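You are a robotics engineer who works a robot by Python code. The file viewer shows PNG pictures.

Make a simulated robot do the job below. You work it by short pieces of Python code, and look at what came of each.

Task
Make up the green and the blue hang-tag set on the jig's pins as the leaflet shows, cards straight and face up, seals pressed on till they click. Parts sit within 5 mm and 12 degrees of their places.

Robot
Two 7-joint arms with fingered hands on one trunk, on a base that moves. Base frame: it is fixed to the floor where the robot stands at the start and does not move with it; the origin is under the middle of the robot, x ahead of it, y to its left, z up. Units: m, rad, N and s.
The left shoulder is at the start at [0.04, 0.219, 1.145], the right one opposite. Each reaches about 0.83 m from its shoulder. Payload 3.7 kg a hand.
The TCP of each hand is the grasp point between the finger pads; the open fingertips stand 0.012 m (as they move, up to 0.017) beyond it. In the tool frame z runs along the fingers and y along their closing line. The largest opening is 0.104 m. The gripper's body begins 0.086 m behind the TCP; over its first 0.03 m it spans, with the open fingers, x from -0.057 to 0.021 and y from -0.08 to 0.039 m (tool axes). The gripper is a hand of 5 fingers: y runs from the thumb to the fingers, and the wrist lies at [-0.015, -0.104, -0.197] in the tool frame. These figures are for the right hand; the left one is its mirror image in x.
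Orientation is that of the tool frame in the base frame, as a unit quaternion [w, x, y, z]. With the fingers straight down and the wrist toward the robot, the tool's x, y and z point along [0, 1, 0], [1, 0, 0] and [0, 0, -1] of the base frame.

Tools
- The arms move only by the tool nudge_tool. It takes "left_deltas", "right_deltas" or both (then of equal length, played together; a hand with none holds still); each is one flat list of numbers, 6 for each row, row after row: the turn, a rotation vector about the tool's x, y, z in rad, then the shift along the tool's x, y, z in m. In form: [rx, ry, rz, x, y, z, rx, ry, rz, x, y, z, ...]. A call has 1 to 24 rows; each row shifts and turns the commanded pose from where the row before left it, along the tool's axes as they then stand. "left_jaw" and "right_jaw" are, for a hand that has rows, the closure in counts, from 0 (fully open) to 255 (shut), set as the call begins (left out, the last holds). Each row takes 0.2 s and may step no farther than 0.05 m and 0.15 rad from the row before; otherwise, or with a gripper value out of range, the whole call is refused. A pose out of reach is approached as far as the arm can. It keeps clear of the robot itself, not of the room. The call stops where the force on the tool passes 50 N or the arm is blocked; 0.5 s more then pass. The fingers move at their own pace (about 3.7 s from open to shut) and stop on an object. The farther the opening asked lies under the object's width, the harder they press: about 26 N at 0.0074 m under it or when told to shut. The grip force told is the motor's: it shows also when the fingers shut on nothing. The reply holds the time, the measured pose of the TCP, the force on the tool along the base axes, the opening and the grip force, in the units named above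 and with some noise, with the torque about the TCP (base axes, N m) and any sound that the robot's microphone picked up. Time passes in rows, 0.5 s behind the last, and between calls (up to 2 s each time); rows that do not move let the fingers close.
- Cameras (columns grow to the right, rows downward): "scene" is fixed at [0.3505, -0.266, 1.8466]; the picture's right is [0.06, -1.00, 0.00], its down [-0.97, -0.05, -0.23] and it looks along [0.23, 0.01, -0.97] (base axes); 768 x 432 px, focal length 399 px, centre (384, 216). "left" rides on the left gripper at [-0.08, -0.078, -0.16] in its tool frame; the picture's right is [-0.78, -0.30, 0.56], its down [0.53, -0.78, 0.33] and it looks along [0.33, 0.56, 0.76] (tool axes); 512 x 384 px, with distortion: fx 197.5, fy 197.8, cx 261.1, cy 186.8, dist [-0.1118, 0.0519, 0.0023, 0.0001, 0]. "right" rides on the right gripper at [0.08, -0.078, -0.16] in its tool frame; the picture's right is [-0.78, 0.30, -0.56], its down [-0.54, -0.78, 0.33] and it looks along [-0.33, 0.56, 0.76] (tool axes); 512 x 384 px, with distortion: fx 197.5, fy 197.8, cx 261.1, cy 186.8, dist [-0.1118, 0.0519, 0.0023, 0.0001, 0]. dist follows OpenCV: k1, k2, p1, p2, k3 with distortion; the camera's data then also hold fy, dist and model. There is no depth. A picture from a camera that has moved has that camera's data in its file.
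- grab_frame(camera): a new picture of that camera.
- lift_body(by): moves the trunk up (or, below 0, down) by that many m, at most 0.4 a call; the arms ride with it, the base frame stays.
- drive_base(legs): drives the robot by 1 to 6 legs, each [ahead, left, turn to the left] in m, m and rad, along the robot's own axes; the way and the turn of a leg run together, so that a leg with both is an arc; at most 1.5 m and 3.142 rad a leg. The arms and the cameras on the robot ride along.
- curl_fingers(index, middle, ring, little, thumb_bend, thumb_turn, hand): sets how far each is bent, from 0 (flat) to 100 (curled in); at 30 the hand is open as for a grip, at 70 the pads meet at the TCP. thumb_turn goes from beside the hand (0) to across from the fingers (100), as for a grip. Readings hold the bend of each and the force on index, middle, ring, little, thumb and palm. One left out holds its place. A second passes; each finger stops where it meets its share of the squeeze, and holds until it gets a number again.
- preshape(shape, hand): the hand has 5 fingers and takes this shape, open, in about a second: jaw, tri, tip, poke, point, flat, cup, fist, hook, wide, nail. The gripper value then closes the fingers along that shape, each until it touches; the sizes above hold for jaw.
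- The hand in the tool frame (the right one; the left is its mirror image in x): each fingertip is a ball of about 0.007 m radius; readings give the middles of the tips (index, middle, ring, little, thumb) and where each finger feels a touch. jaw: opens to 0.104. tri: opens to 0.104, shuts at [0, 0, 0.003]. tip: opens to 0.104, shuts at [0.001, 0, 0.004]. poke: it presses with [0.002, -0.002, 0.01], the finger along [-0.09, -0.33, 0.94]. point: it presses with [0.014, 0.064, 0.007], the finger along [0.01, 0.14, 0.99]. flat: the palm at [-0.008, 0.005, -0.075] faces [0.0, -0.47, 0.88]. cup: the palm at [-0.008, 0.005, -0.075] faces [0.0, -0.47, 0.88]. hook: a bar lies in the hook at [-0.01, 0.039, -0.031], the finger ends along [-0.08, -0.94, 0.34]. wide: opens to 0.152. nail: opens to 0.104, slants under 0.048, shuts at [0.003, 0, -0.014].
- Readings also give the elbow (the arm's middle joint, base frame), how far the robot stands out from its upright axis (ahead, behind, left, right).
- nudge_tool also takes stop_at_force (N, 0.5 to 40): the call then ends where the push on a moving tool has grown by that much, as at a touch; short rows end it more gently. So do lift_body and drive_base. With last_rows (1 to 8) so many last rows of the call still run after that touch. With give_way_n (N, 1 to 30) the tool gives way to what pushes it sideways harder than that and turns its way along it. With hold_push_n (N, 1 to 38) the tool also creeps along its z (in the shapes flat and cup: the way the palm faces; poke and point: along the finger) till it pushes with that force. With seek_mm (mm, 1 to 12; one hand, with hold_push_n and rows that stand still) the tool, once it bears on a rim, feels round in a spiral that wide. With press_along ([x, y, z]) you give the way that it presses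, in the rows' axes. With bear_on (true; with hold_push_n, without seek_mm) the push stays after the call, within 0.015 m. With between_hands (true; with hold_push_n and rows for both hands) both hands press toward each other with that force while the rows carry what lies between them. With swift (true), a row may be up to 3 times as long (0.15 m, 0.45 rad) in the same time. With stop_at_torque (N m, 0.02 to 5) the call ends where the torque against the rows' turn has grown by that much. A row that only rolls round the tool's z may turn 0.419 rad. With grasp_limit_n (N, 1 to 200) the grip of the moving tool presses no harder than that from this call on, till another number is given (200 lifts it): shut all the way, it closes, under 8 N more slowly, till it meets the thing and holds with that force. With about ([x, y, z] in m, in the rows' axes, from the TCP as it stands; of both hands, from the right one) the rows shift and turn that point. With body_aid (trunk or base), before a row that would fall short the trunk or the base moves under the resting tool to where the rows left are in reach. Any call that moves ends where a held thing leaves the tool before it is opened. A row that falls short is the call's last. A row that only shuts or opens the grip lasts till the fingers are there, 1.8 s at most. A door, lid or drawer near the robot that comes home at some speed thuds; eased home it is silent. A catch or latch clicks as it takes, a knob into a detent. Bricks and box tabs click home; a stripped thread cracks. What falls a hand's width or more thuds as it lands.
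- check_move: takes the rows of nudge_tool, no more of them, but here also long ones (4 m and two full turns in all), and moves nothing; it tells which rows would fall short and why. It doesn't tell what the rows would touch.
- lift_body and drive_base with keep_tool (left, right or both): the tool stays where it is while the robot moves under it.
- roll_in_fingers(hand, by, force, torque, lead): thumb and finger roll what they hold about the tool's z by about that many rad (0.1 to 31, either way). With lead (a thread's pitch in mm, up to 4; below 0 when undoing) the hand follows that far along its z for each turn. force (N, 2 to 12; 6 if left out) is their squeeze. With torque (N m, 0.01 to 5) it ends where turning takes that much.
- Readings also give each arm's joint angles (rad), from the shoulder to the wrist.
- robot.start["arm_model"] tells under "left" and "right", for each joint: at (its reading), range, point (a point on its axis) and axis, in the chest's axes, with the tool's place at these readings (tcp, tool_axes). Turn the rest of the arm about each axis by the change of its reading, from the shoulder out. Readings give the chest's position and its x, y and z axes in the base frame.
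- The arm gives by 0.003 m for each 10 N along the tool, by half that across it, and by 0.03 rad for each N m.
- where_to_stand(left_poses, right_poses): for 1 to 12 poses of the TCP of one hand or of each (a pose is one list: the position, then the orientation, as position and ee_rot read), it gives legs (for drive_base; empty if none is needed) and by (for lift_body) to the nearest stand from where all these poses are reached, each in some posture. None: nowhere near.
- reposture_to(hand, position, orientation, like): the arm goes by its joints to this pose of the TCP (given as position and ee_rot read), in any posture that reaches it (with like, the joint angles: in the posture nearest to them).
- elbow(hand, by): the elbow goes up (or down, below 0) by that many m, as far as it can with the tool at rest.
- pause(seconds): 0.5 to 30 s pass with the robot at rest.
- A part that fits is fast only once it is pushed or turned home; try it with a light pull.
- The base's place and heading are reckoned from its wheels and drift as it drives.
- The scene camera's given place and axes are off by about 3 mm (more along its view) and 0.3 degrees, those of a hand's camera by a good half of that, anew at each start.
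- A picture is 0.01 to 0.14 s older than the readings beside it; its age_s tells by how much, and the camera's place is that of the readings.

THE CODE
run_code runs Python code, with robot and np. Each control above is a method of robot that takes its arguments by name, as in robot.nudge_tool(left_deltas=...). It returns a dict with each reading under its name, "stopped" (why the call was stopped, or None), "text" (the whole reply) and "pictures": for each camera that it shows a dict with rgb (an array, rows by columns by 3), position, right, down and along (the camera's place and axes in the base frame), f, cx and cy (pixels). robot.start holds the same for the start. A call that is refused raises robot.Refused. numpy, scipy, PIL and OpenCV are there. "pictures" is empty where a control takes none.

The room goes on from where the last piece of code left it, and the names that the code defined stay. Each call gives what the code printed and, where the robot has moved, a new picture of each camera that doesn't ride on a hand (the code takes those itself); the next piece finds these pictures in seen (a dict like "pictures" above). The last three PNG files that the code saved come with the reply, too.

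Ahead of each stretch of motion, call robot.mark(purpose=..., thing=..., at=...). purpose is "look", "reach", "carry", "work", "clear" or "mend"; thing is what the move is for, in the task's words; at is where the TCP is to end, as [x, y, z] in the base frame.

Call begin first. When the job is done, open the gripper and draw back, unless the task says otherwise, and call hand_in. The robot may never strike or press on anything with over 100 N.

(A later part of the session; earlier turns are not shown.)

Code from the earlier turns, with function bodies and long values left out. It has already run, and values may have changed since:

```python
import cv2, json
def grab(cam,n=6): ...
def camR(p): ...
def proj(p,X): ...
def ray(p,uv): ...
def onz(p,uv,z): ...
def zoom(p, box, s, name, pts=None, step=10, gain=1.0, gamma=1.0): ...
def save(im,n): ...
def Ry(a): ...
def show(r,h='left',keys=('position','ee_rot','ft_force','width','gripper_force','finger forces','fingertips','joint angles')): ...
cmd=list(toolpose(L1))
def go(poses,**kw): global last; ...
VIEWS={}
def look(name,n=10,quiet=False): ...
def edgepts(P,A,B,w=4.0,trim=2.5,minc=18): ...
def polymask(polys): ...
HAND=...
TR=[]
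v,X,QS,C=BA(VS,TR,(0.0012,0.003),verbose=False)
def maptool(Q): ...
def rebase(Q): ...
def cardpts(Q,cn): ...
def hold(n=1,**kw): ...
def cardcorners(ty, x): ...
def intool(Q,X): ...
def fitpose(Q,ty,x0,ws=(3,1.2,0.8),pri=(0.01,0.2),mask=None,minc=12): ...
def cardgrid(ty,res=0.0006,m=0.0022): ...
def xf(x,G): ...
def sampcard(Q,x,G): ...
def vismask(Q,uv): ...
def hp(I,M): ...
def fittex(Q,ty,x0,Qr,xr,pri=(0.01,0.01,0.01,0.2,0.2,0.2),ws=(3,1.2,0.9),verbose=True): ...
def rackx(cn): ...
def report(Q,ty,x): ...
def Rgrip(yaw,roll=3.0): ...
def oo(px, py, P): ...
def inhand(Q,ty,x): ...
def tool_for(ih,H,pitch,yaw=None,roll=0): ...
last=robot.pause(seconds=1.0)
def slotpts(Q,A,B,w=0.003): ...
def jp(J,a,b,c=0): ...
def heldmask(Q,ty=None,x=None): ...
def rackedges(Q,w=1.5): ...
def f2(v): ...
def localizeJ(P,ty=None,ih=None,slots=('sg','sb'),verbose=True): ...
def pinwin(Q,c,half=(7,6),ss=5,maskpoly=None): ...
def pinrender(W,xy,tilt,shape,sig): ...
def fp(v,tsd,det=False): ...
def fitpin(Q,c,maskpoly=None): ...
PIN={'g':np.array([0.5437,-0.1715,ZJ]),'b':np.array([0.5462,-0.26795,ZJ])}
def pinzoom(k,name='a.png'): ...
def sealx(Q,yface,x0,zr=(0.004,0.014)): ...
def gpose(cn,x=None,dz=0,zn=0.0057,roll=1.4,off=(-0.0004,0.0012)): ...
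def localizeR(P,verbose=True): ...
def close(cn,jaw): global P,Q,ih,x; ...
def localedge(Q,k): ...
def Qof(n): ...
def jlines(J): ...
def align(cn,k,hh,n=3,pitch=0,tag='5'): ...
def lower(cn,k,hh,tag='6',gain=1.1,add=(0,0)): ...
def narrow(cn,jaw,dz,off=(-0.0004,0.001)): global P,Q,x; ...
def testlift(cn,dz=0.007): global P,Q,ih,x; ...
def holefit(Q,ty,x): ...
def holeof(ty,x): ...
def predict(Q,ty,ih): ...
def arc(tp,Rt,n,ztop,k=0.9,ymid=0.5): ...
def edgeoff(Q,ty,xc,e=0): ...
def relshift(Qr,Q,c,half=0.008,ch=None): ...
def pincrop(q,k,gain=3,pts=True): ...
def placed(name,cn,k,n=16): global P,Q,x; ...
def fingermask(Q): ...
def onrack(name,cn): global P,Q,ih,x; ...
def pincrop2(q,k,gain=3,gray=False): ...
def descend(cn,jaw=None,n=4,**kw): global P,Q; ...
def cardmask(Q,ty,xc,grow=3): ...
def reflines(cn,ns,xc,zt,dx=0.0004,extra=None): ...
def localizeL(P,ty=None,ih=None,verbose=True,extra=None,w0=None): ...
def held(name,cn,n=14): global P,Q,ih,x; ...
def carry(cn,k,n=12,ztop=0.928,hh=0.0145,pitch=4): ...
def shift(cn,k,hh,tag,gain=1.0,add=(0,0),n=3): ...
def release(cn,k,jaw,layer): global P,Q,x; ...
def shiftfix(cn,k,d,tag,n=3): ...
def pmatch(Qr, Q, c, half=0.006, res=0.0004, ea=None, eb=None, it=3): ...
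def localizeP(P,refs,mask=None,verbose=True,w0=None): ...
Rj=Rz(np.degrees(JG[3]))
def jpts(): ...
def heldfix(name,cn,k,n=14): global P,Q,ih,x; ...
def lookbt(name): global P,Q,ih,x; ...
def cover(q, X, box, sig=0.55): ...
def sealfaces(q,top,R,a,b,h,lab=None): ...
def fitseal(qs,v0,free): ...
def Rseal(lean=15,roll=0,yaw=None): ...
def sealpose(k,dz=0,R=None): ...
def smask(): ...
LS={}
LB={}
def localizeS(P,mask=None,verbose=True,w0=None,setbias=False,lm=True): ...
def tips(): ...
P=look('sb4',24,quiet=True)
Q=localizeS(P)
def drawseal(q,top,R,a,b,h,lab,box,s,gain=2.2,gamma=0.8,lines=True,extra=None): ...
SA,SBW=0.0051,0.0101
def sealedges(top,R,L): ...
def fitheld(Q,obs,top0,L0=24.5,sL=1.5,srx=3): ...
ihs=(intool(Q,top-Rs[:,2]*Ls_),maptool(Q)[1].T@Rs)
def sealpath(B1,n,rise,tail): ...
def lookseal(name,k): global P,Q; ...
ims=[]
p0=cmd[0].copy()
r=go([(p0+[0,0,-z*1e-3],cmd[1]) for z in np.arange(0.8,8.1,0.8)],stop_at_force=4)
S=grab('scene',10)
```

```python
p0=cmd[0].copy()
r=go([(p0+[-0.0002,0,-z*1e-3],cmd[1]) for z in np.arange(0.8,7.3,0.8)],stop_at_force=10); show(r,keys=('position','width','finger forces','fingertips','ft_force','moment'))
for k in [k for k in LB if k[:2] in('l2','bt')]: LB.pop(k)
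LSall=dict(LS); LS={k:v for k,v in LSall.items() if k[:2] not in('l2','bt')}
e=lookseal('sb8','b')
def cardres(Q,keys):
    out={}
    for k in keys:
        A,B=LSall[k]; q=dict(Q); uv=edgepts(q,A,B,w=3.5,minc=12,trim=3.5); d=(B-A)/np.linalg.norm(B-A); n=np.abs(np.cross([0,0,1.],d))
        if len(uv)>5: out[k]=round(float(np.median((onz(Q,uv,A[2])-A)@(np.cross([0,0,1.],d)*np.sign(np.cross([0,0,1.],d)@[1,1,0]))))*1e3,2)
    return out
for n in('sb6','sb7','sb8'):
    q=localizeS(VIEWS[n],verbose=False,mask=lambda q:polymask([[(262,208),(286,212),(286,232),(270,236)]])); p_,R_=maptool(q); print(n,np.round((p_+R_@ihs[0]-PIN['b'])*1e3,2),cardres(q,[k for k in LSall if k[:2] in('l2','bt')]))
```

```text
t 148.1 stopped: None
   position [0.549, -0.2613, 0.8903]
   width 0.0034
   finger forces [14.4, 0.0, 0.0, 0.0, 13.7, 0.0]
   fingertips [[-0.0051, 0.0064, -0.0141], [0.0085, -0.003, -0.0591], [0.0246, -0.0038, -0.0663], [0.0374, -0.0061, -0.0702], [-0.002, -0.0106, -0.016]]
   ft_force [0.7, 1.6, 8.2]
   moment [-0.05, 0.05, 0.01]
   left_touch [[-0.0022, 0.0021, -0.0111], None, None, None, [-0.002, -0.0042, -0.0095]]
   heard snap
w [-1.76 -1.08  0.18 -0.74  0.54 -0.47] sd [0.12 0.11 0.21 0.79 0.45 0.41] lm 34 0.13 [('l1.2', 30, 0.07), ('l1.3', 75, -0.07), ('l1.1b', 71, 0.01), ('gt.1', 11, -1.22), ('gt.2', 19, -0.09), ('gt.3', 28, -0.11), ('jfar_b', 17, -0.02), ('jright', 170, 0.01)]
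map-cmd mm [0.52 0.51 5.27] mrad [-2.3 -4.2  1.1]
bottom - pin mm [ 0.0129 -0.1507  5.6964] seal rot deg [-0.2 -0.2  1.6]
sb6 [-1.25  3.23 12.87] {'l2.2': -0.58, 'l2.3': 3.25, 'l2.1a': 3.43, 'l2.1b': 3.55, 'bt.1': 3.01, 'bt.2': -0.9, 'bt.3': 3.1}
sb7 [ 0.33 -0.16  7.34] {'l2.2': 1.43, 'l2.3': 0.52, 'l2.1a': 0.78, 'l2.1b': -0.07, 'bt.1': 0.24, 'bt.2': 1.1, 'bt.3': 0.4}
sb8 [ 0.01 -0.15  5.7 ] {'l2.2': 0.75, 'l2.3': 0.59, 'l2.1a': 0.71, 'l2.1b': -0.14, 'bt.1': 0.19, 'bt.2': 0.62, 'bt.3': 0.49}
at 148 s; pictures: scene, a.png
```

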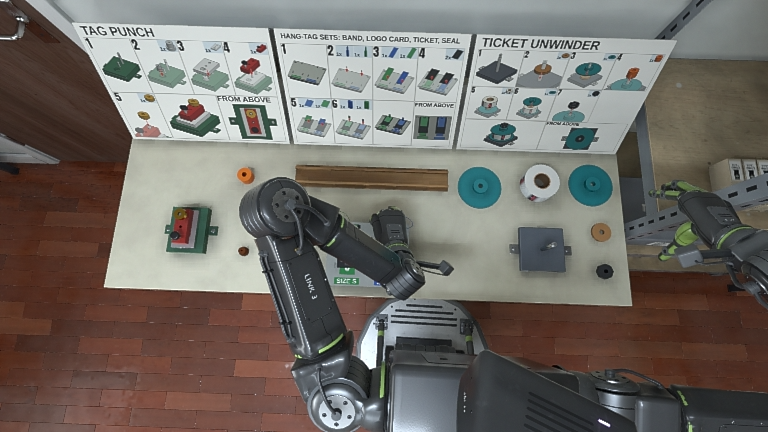

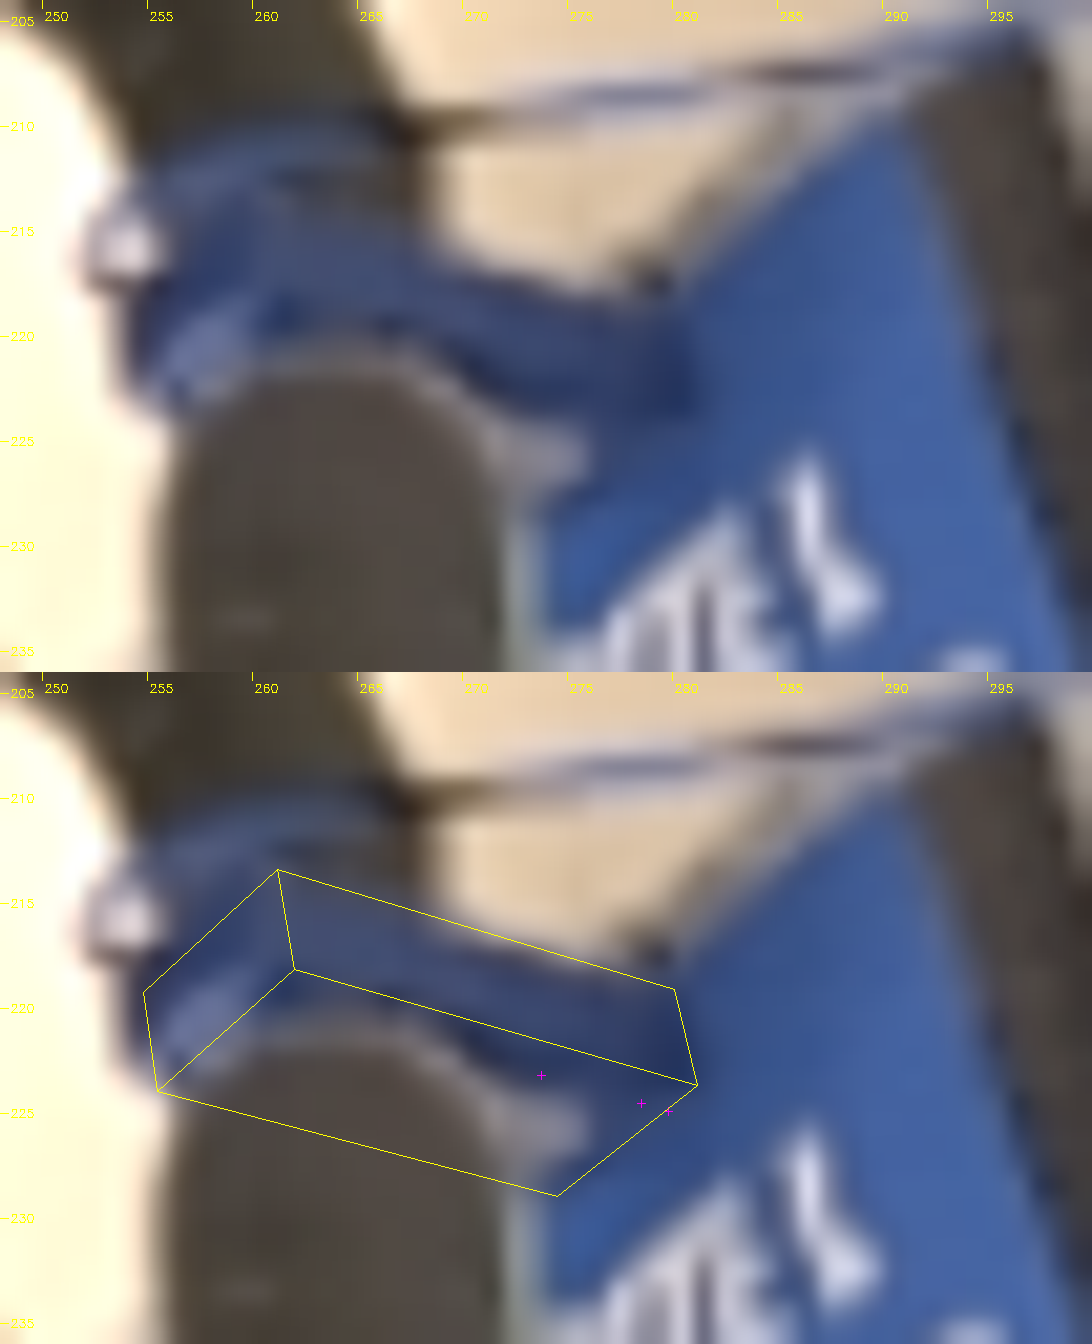

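```python
p0=cmd[0].copy()
r=go([(p0+[0.0001,0.0002,-z*1e-3],cmd[1]) for z in (1,2,3,4)],stop_at_force=8); show(r,keys=('position','width','finger forces','fingertips','ft_force','moment'))
e=lookseal('sb9','b')
```

```text
t 149.2 stopped: None
   position [0.5503, -0.2617, 0.8865]
   width 0.004
   finger forces [15.7, 0.2, 0.0, 0.0, 17.1, 0.1]
   fingertips [[-0.0051, 0.0064, -0.0141], [0.0085, -0.003, -0.0591], [0.0246, -0.0038, -0.0663], [0.0374, -0.0061, -0.0702], [-0.0028, -0.0099, -0.0161]]
   ft_force [0.7, 1.8, 16.2]
   moment [-0.11, 0.11, -0.03]
   left_touch [[-0.0006, 0.0027, -0.0111], None, None, None, [-0.0028, -0.0048, -0.0091]]
w [ 0.09 -0.39  1.7  -0.01  2.09  1.59] sd [0.11 0.11 0.2  0.76 0.44 0.4 ] lm 35 0.12 [('l1.2', 30, 0.01), ('l1.3', 78, -0.06), ('l1.1b', 67, 0.03), ('gt.1', 10, -1.28), ('gt.2', 19, 0.0), ('gt.3', 33, -0.06), ('jfar_b', 18, 0.0), ('jright', 169, 0.01)]
map-cmd mm [ 0.09 -0.36  1.77] mrad [-1.8 -1.8  0.6]
bottom - pin mm [ 0.2175 -0.3282  3.4709] seal rot deg [-0.4 -0.3  1.6]
at 149 s; pictures: scene, a.png
```

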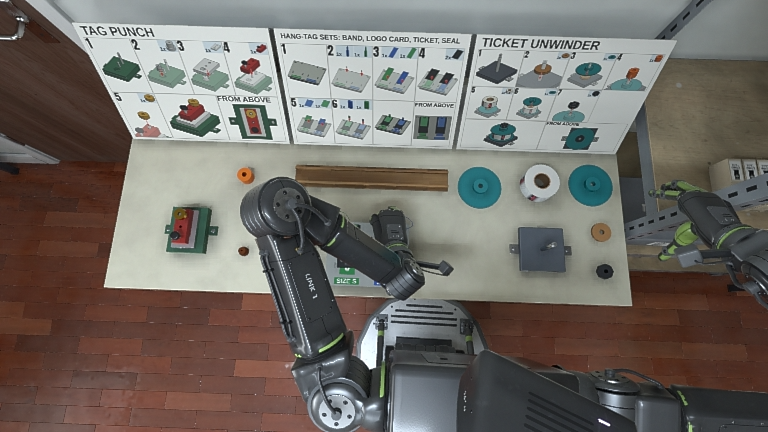

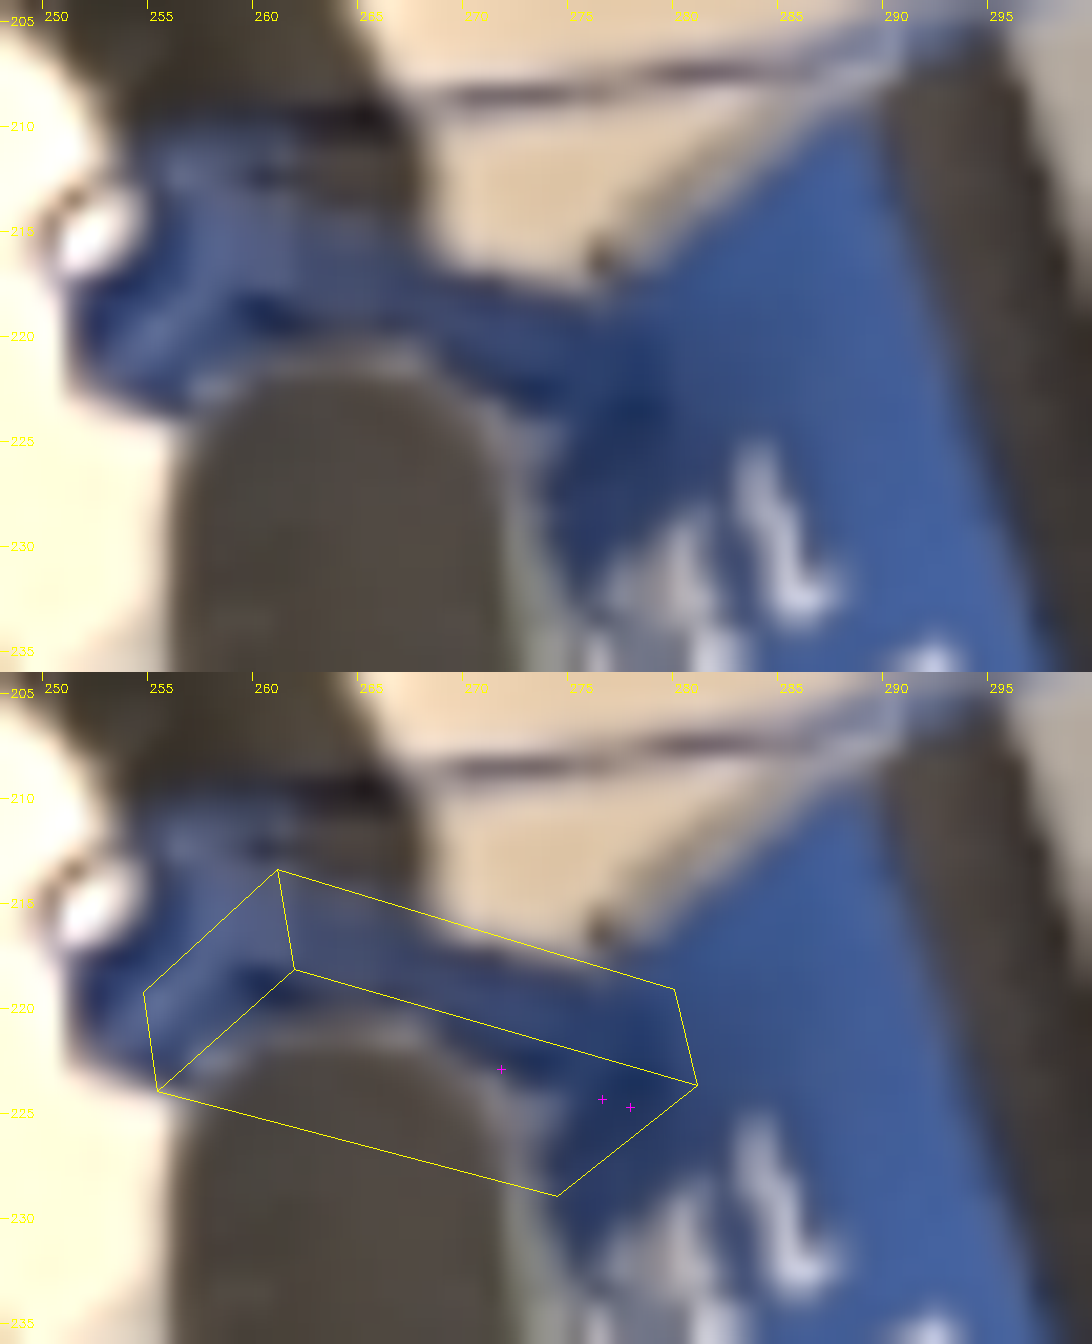

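```python
p0=cmd[0].copy()
r=go([(p0+[0,0,z*1e-3],cmd[1]) for z in (2.5,5.5,8,8,8)]); show(r,keys=('position','width','finger forces','ft_force'))
e=lookseal('sb10','b')
```

```text
t 150.3 stopped: None
   position [0.5495, -0.2615, 0.8895]
   width 0.0016
   finger forces [11.7, 0.0, 0.0, 0.0, 11.2, 0.1]
   ft_force [1.4, 0.0, -1.0]
   left_mean force [1.23, -0.24, -0.96]
   left_touch [[-0.0016, 0.0007, -0.0107], None, None, None, [-0.0031, -0.0046, -0.0095]]
   right_mean force [-0.11, -0.26, -0.43]
w [-0.79 -0.65 -2.02  1.35 -0.46  1.23] sd [0.12 0.11 0.2  0.79 0.45 0.41] lm 34 0.12 [('l1.2', 30, -0.0), ('l1.3', 76, -0.09), ('l1.1b', 73, -0.01), ('gt.1', 11, -1.29), ('gt.2', 19, -0.08), ('gt.3', 31, -0.04), ('jfar_b', 17, -0.1), ('jright', 170, 0.05)]
map-cmd mm [ 0.13  0.48 -6.55] mrad [ 4.1  7.6 -1.2]
bottom - pin mm [0.2798 0.1884 4.9213] seal rot deg [-0.1  0.2  1.6]
at 150 s; pictures: scene, a.png
```

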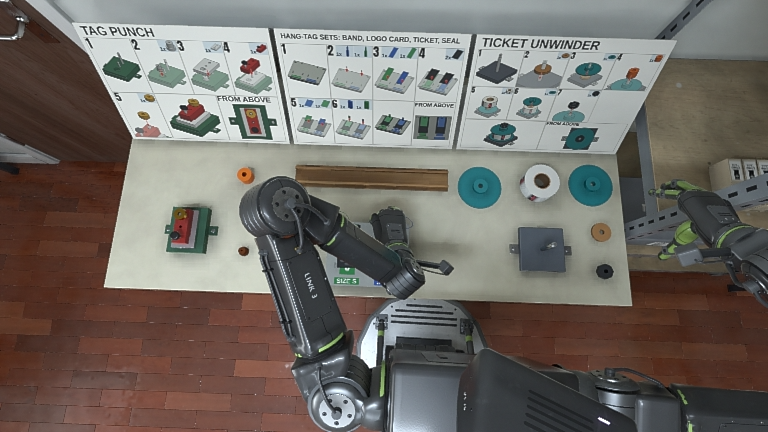

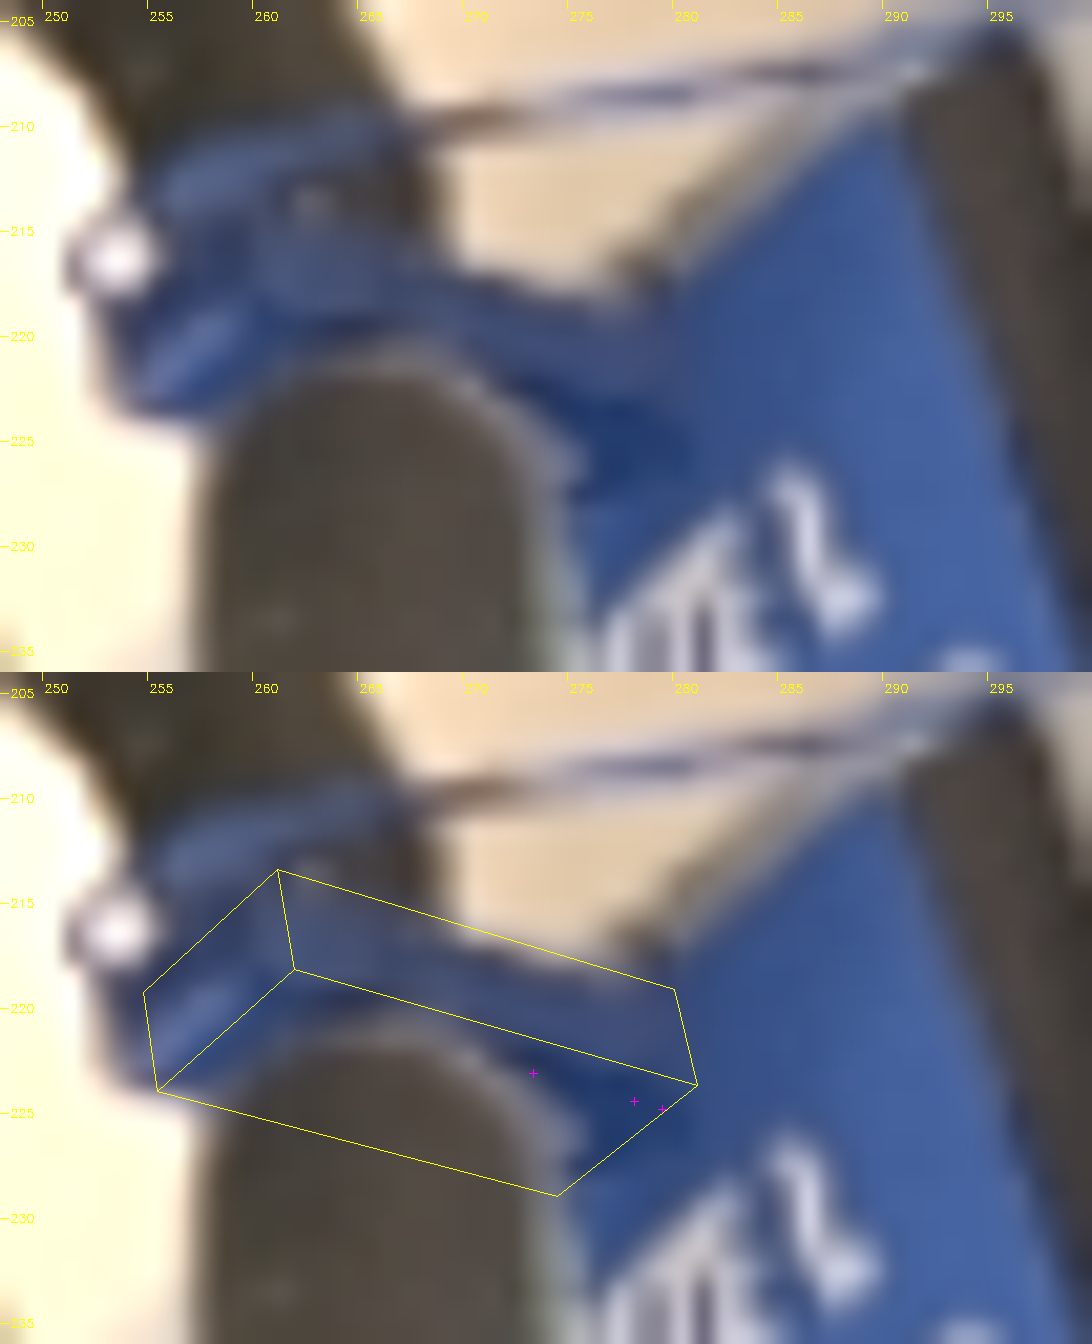

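```python
p0=cmd[0].copy()
r=go([(p0+[0.0002,0,z*1e-3],cmd[1]) for z in (0.8,1.5,1.5,1.5)]); show(r,keys=('position','width','finger forces','ft_force'))
e=lookseal('sb11','b')
```

```text
t 151.2 stopped: None
   position [0.5499, -0.2607, 0.8901]
   width 0.0011
   finger forces [10.8, 0.1, 0.0, 0.0, 11.9, 0.0]
   ft_force [-0.8, 0.1, 0.1]
   left_mean force [-0.63, 0.61, -0.15]
   left_touch [[-0.0019, 0.001, -0.0115], None, None, None, [-0.002, -0.0051, -0.0099]]
   right_mean force [-0.08, 0.18, 0.07]
   heard pop
w [-1.38 -0.75 -1.45  0.62 -0.68  0.93] sd [0.12 0.12 0.21 0.8  0.45 0.41] lm 35 0.12 [('l1.2', 30, 0.0), ('l1.3', 72, -0.0), ('l1.1b', 71, 0.04), ('gt.1', 10, -1.35), ('gt.2', 19, -0.06), ('gt.3', 28, -0.11), ('jfar_b', 20, -0.07), ('jright', 165, 0.02)]
map-cmd mm [-1.23  0.21  0.64] mrad [ 0.3 -1.4  0.8]
bottom - pin mm [-0.739   0.3969  7.0557] seal rot deg [-0.1  0.1  1.6]
at 151 s; pictures: scene, a.png
```

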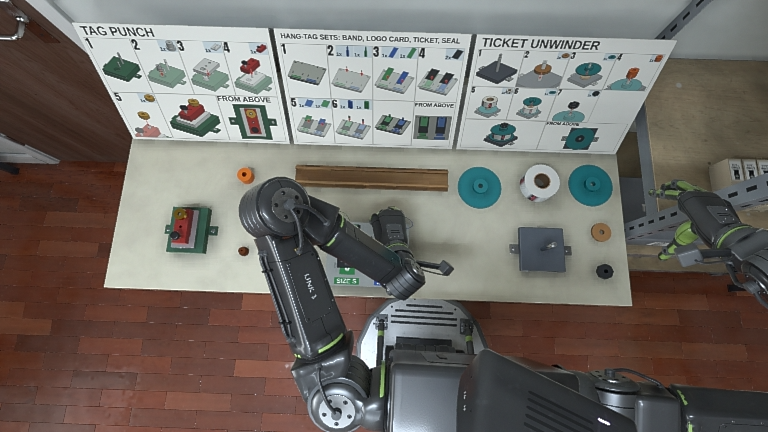

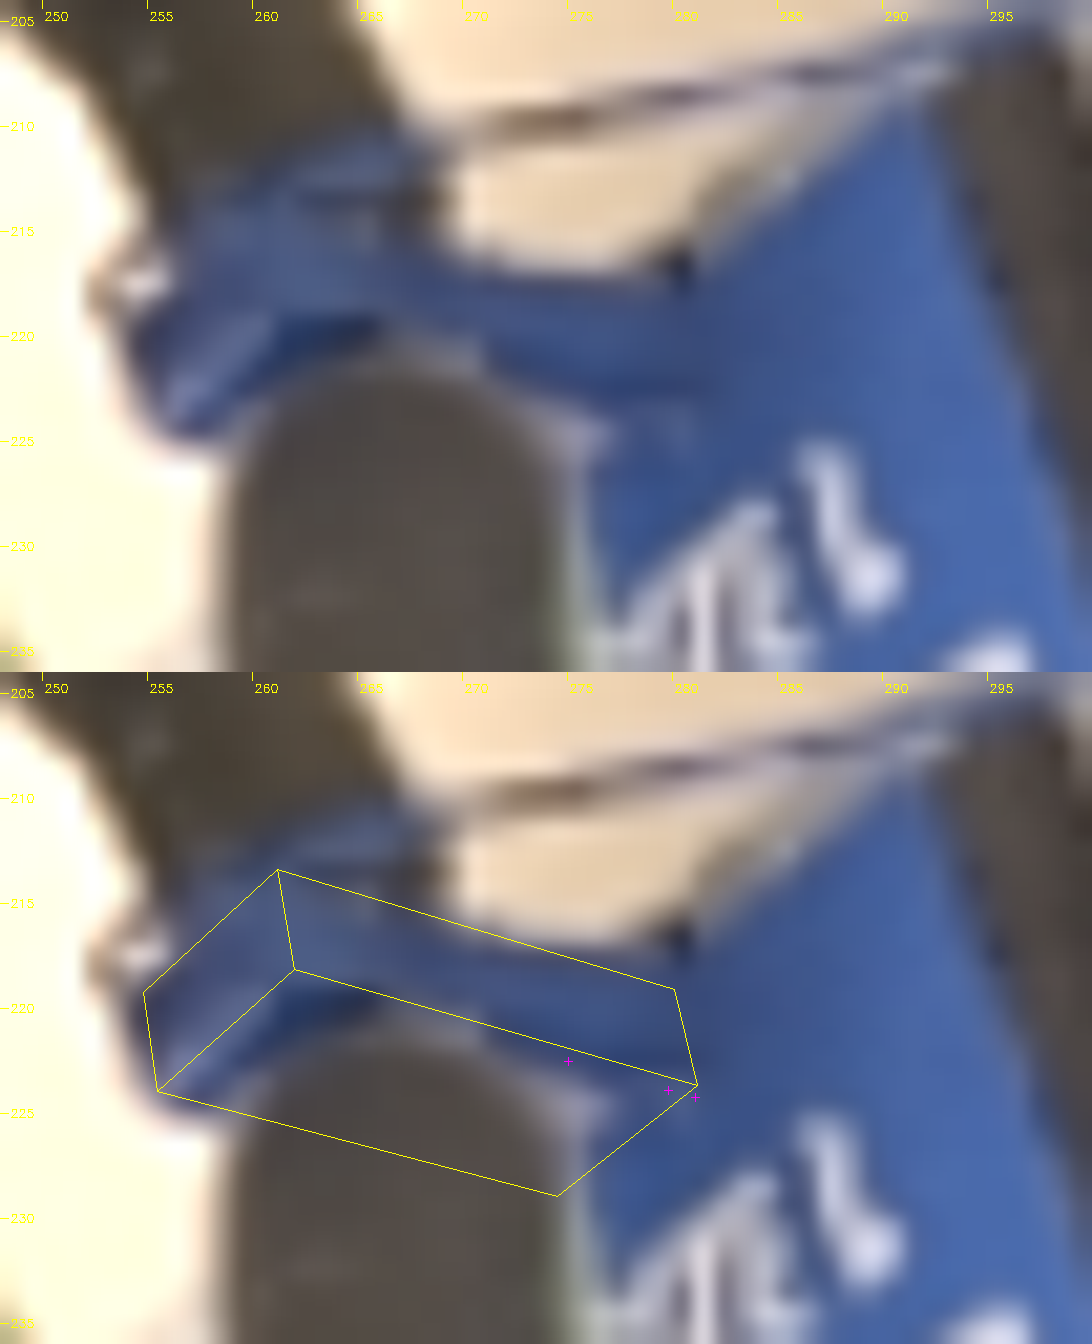

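```python
mk_=lambda q:polymask([[(262,208),(286,212),(286,232),(270,236)]])
for n in('sb5','sb6','sb7','sb8','sb9','sb10','sb11'):
    q=localizeS(VIEWS[n],verbose=False,mask=mk_,w0=np.array([-1,-0.9,0,0,0,0])*1e-3); p_,R_=maptool(q); q['mask']=VIEWS[n]['mask']; print(n,np.round((p_+R_@ihs[0]-PIN['b'])*1e3,2),cardres(q,[k for k in LSall if k[:2] in('l2','bt')]))
# resample the views on the vertical plane through the pin, square to the line of sight
def pinplane(q,k,res=0.00012,hw=0.011,zr=(-0.004,0.038),gain=2.2,gamma=0.8):
    d=PIN[k]-q['position']; d[2]=0; d/=np.linalg.norm(d); rt=np.cross(d,[0,0,1.])
    A,Z=np.meshgrid(np.arange(-hw,hw,res),np.arange(zr[1],zr[0],-res)); X=PIN[k]+A[...,None]*rt+Z[...,None]*np.array([0,0,1.])
    uv=(proj(q,X.reshape(-1,3))-.5).reshape(A.shape+(2,)).astype(np.float32); im=cv2.remap(q['rgbf'].astype(np.float32),uv[...,0],uv[...,1],cv2.INTER_CUBIC)
    im=np.clip(255*(np.clip(im,0,255)*gain/255)**gamma,0,255).astype(np.uint8)
    for z in np.arange(0,zr[1],0.005): cv2.drawMarker(im,(int(hw/res),int((zr[1]-z)/res)),(255,0,255),cv2.MARKER_CROSS,7,1)
    return im
save(cv2.resize(np.hstack([pinplane(Qof(n),'b') for n in('sb5','sb6','sb7','sb8','sb9','sb10','sb11')]),None,fx=1.25,fy=1.25),'a.png')
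```

```text
sb5 [-0.12  0.04 15.39] {'l2.2': 0.02, 'l2.3': 0.12, 'l2.1a': -0.04, 'l2.1b': -0.45, 'bt.1': -0.36, 'bt.2': -0.06, 'bt.3': -0.08}
sb6 [-0.31 -0.7  14.08] {'l2.2': 0.17, 'l2.3': 0.3, 'l2.1a': -0.01, 'l2.1b': -0.46, 'bt.1': -0.33, 'bt.2': 0.29, 'bt.3': 0.09}
sb7 [ 0.33 -0.16  7.34] {'l2.2': 1.43, 'l2.3': 0.52, 'l2.1a': 0.78, 'l2.1b': -0.07, 'bt.1': 0.24, 'bt.2': 1.1, 'bt.3': 0.4}
sb8 [ 0.01 -0.15  5.7 ] {'l2.2': 0.75, 'l2.3': 0.59, 'l2.1a': 0.71, 'l2.1b': -0.14, 'bt.1': 0.19, 'bt.2': 0.62, 'bt.3': 0.49}
sb9 [ 0.23 -0.35  3.5 ] {'l2.2': 0.83, 'l2.3': 0.57, 'l2.1a': 0.74, 'l2.1b': -0.08, 'bt.1': 0.22, 'bt.2': 0.62, 'bt.3': 0.53}
sb10 [0.29 0.16 4.95] {'l2.2': 0.68, 'l2.3': 0.58, 'l2.1a': 0.71, 'l2.1b': -0.14, 'bt.1': 0.25, 'bt.2': 0.46, 'bt.3': 0.47}
sb11 [-0.68  0.28  7.22] {'l2.2': 1.02, 'l2.3': 0.7, 'l2.1a': 0.89, 'l2.1b': -0.0, 'bt.1': 0.32, 'bt.2': 0.86, 'bt.3': 0.56}
at 151 s; pictures: a.png
```

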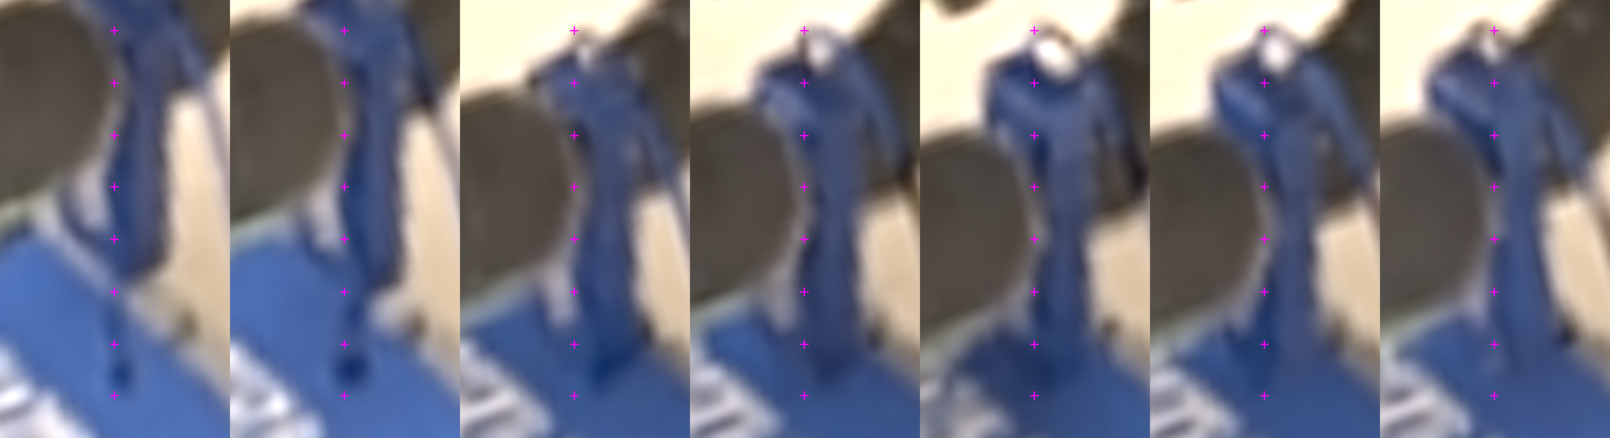

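```python
print({t['on'] for t in TR})
q=Qof('sb1'); Xl=np.array([t['Xs'] for t in TR]); ul=proj(q,Xl); near=np.argsort(np.linalg.norm(ul-[203,100],axis=1))[:10]
print(np.round(Xl[near],3).tolist(),[TR[i]['on'] for i in near])
t0=TR[near[0]]; ea,eb=np.array(t0['ea']),np.array(t0['eb']); nl=np.cross(ea,eb); print(ea,eb)
def onleaf(q,uv):
    d=ray(q,[uv])[0]; return q['position']+d*((t0['Xs']-q['position'])@nl)/(d@nl)
def rect(q,c,hw,hh,res):
    A,B=np.meshgrid(np.arange(-hw,hw,res),np.arange(-hh,hh,res)); X=c+A[...,None]*ea+B[...,None]*eb
    uv=(proj(q,X.reshape(-1,3))-.5).reshape(A.shape+(2,)).astype(np.float32); return cv2.remap(q['rgbf'].astype(np.float32),uv[...,0],uv[...,1],cv2.INTER_CUBIC)
def bestviews(c,m=6):
    out=[]
    for n in [k for k in VIEWS if 'w' in VIEWS[k]]+['H1']:
        q=Qof(n) if n in VIEWS and 'w' in VIEWS[n] else QS[n]; u=proj(q,c)[0]; z=(c-q['position'])@camR(q)
        if z[2]>0.03 and np.hypot(z[0],z[1])/z[2]<1.7 and 15<u[0]<497 and 15<u[1]<369 and not HAND[int(u[1]),int(u[0])]:
            J=(proj(q,[c+ea*1e-3,c+eb*1e-3])-u); out.append((round(float(np.linalg.svd(J)[1][1]),2),n))
    return sorted(out)[::-1][:m]
cF=onleaf(q,(203,100)); c6=onleaf(q,(185,140)); cP=onleaf(q,(93,75)); print(cF,c6,cP)
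for c in(cF,c6,cP): print(bestviews(c,10))
n=bestviews(cF)[0][1]; save(np.clip(rect(Qof(n),cF,0.06,0.05,0.0001),0,255).astype(np.uint8),'a.png')
```

```text
{'bt', 'gb', 'bb', 'gt', 'l1', 'leaf', 'l2'}
[[0.813, -0.25, 0.925], [0.814, -0.28, 0.925], [0.8, -0.281, 0.899], [0.812, -0.308, 0.92], [0.798, -0.221, 0.899], [0.828, -0.309, 0.946], [0.785, -0.312, 0.873], [0.813, -0.19, 0.925], [0.797, -0.191, 0.899], [0.827, -0.189, 0.952]] ['leaf', 'leaf', 'leaf', 'leaf', 'leaf', 'leaf', 'leaf', 'leaf', 'leaf', 'leaf']
[ 0.0175 -0.9998  0.0041] [-0.5278 -0.0127 -0.8493]
[ 0.8073 -0.2672  0.915 ] [ 0.8023 -0.1745  0.9092] [ 0.9061 -0.1719  1.0763]
[(1.86, 'gt3'), (1.84, 'gt2'), (1.81, 'gttl'), (1.71, 'gt1'), (0.81, 'l23'), (0.81, 'l22b'), (0.8, 'l2tl'), (0.79, 'l22'), (0.76, 'l21'), (0.52, 'sb3')]
[(2.36, 'l1j'), (2.35, 'l1i'), (2.33, 'l12'), (2.28, 'l13'), (2.24, 'l1m1'), (2.24, 'l1h'), (2.19, 'l1tl'), (2.19, 'l1k'), (2.18, 'l1l'), (1.8, 'l11')]
[(0.42, 'sb3'), (0.42, 'sb2'), (0.41, 'sb4'), (0.41, 'sb1'), (0.37, 'sb10'), (0.36, 'sb9'), (0.36, 'sb8'), (0.36, 'sb7'), (0.36, 'sb6'), (0.36, 'sb5')]
at 151 s; pictures: a.png
```

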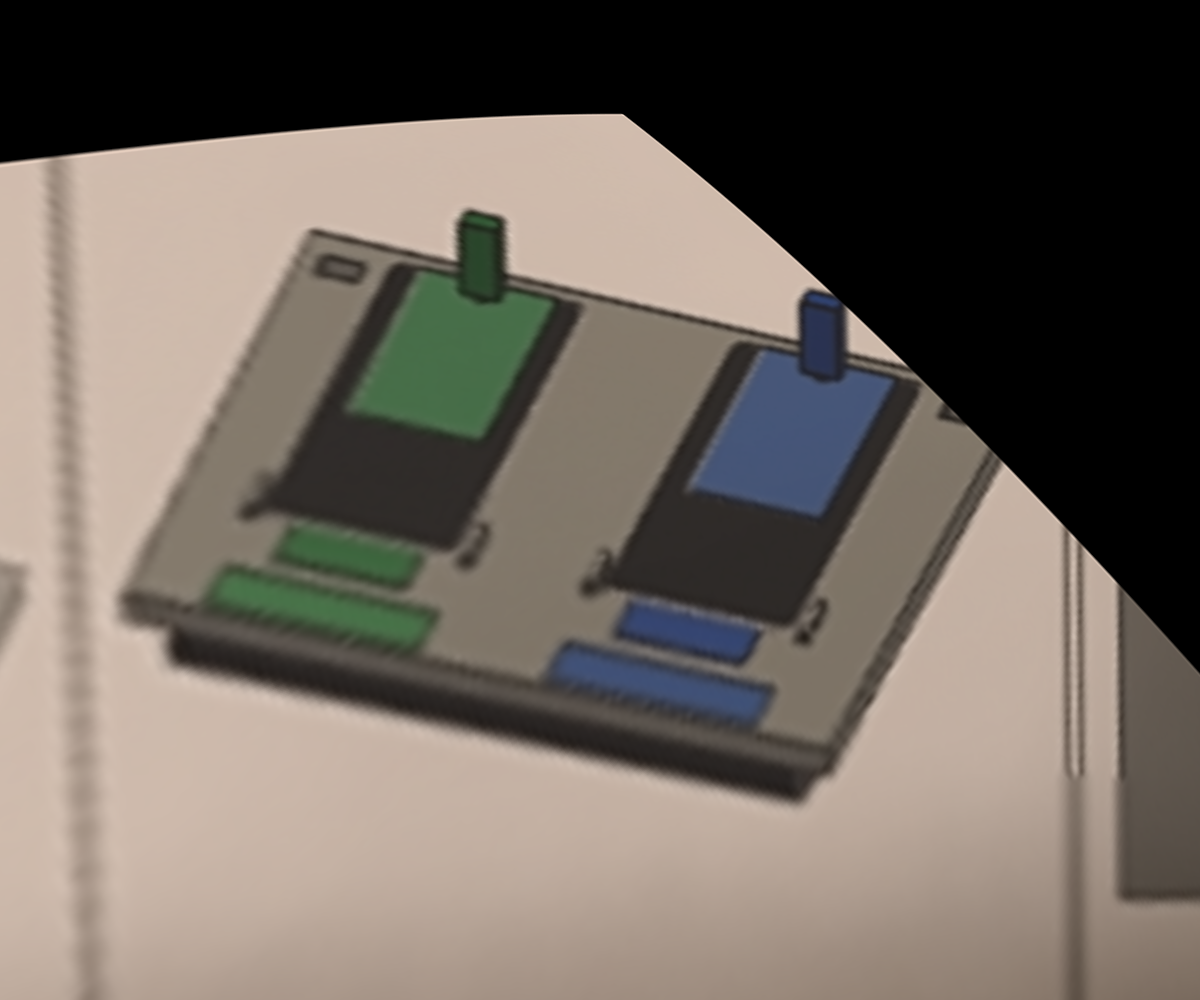

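```python
ims=[]
for n in('sb7','sb8','sb9','sb10'):
    q=Qof(n); ims.append(drawseal(q,PIN['b']+[0,0,0.028],Rj,SA,SBW,0.024,[0.0044,0.0046,0.0205],(246,206,290,234),17))
save(np.vstack([np.hstack(ims[:2]),np.hstack(ims[2:])]),'a.png')
cs=cF+ea*(-0.06+0.0482)+eb*(-0.05+0.026)
a=np.mean([rect(Qof(n),cs,0.02,0.012,0.00003) for n in('gt3',)],0); b=rect(Qof('l1j'),c6+eb*-0.012,0.04,0.028,0.00006)
save(np.clip(np.vstack([a,b[:,:a.shape[1]]])*1.3,0,255).astype(np.uint8),'b.png')
```

```text
at 151 s; pictures: a.png, b.png
```

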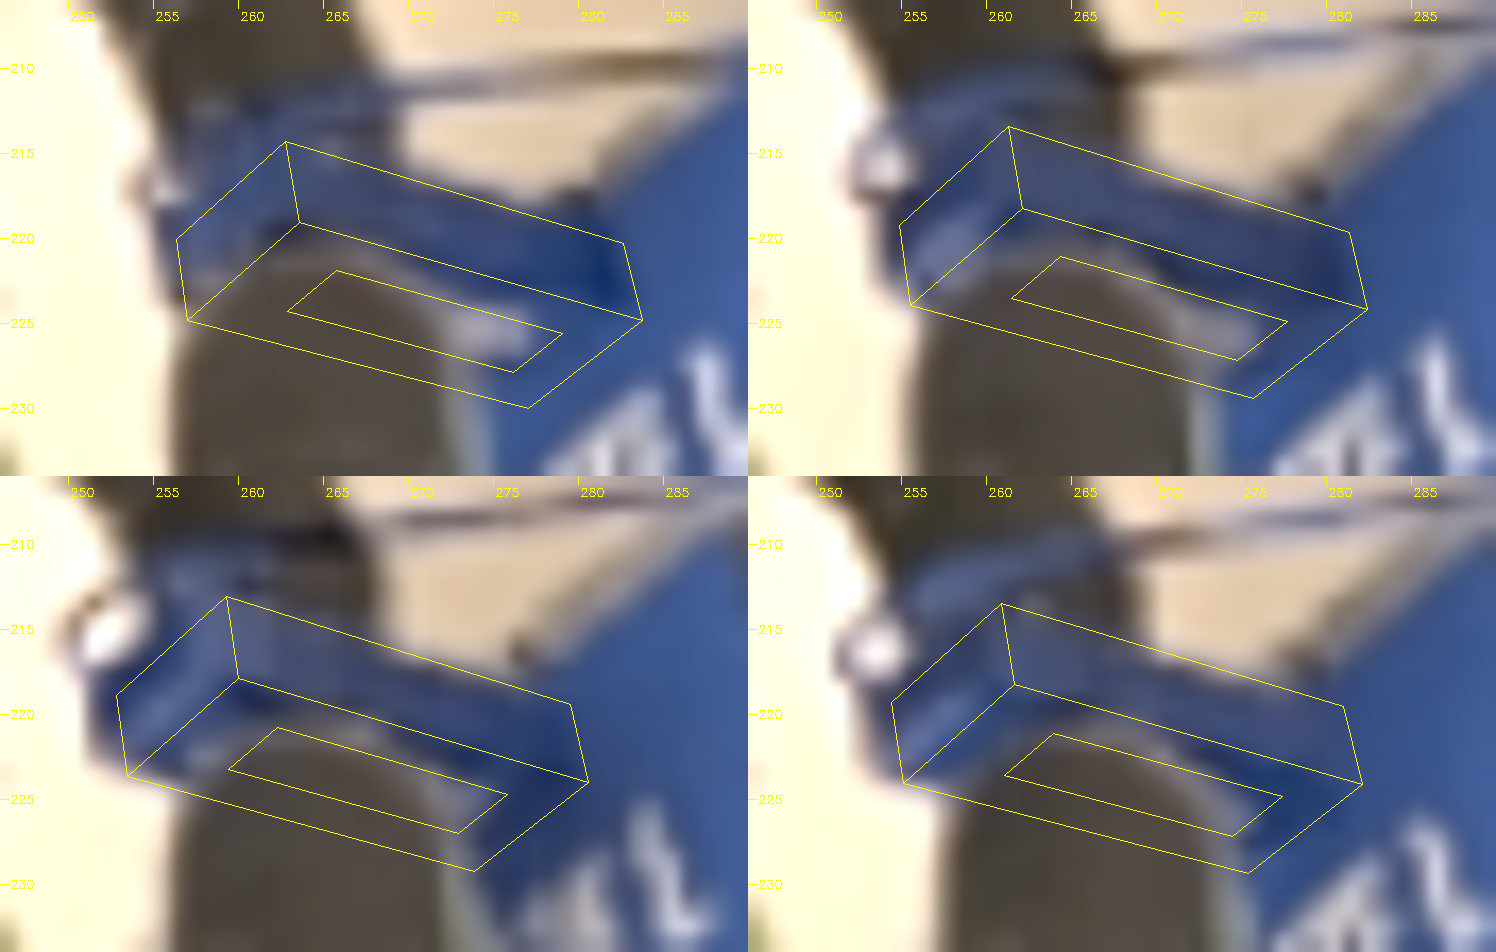

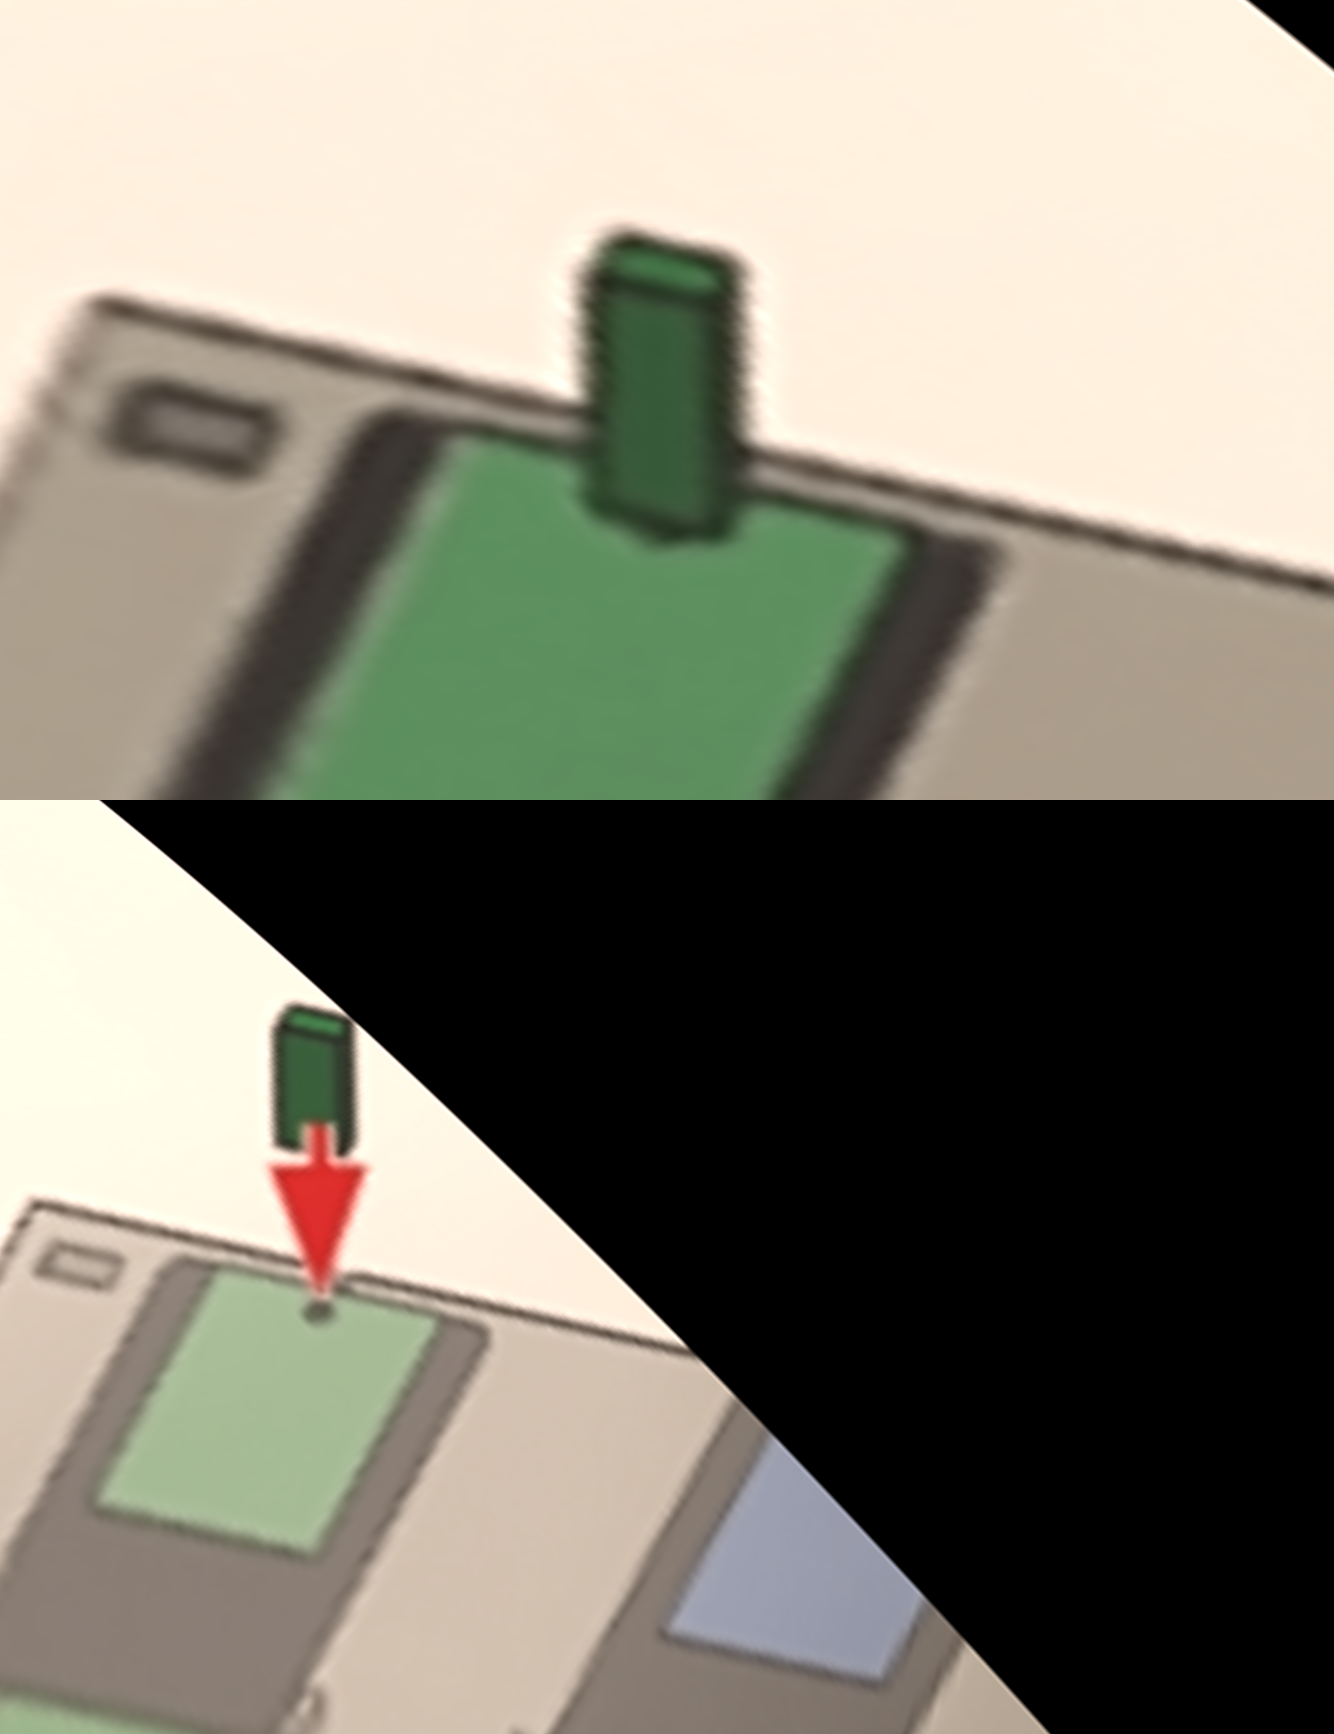

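```python
robot.mark(purpose='work',thing='blue seal',at=[float(v) for v in cmd[0]-[0,0,0.004]])
GP=ihs[0]+ihs[1][:,2]*0.0155   # a point on the seal's axis at the height of the pinch, tool frame
def lookhome(name,k,ztop=0.0283):
    global P,Q
    P=look(name,24,quiet=True); Q=localizeS(P,mask=mk_,w0=np.array([-0.7,-0.7,0,0,0,0])*1e-3,verbose=False); rebase(Q)
    g=(cmd[0]+cmd[1]@GP-PIN[k])*1e3; Q['mask']=P['mask']; print('grip point - pin mm',g,cardres(Q,[c for c in LSall if c not in LS]))
    box=(246,204,298,236)
    save(np.vstack([drawseal(Q,PIN[k]+[0,0,ztop],Rj,SA,SBW,0.0245,[0.0044,0.0046,0.0205],box,20,lines=l_) for l_ in(False,True)]),'a.png'); return g
G0=cmd[0]+cmd[1]@GP; print((G0-PIN['b'])*1e3)
G1=np.r_[PIN['b'][:2]+[-0.0001,0.0002],G0[2]-0.0008]; R0_=cmd[1]
poses=[]
for t in (0.25,0.7,1): R_=Ry(4*t)@R0_; poses.append((G0+(G1-G0)*t-R_@GP,R_))
r=go(poses,left_jaw=255,grasp_limit_n=22); show(r,keys=('width','gripper_force','finger forces','fingertips','ft_force'))
g=lookhome('sb12','b')
```

```text
[-0.7139  0.4235 22.5556]
t 152.2 stopped: None
   width 0.0002
   gripper_force 21.5
   finger forces [18.5, 0.0, 0.0, 0.0, 20.8, 0.0]
   fingertips [[-0.0042, 0.007, -0.0135], [0.0085, -0.003, -0.0591], [0.0246, -0.0038, -0.0663], [0.0374, -0.0061, -0.0702], [-0.0041, -0.0112, -0.0137]]
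   ft_force [-1.7, -0.2, 0.7]
   left_touch [[-0.0005, 0.0004, -0.0101], None, None, None, [-0.0016, -0.006, -0.0088]]
map-cmd mm [-0.51  0.08  0.23] mrad [ 1.   1.6 -2.5]
grip point - pin mm [-0.6146  0.2774 21.986 ] {'l2.2': 0.91, 'l2.3': 0.58, 'l2.1a': 0.7, 'l2.1b': -0.06, 'bt.1': 0.21, 'bt.2': 0.63, 'bt.3': 0.53}
at 152 s; pictures: scene, a.png
```

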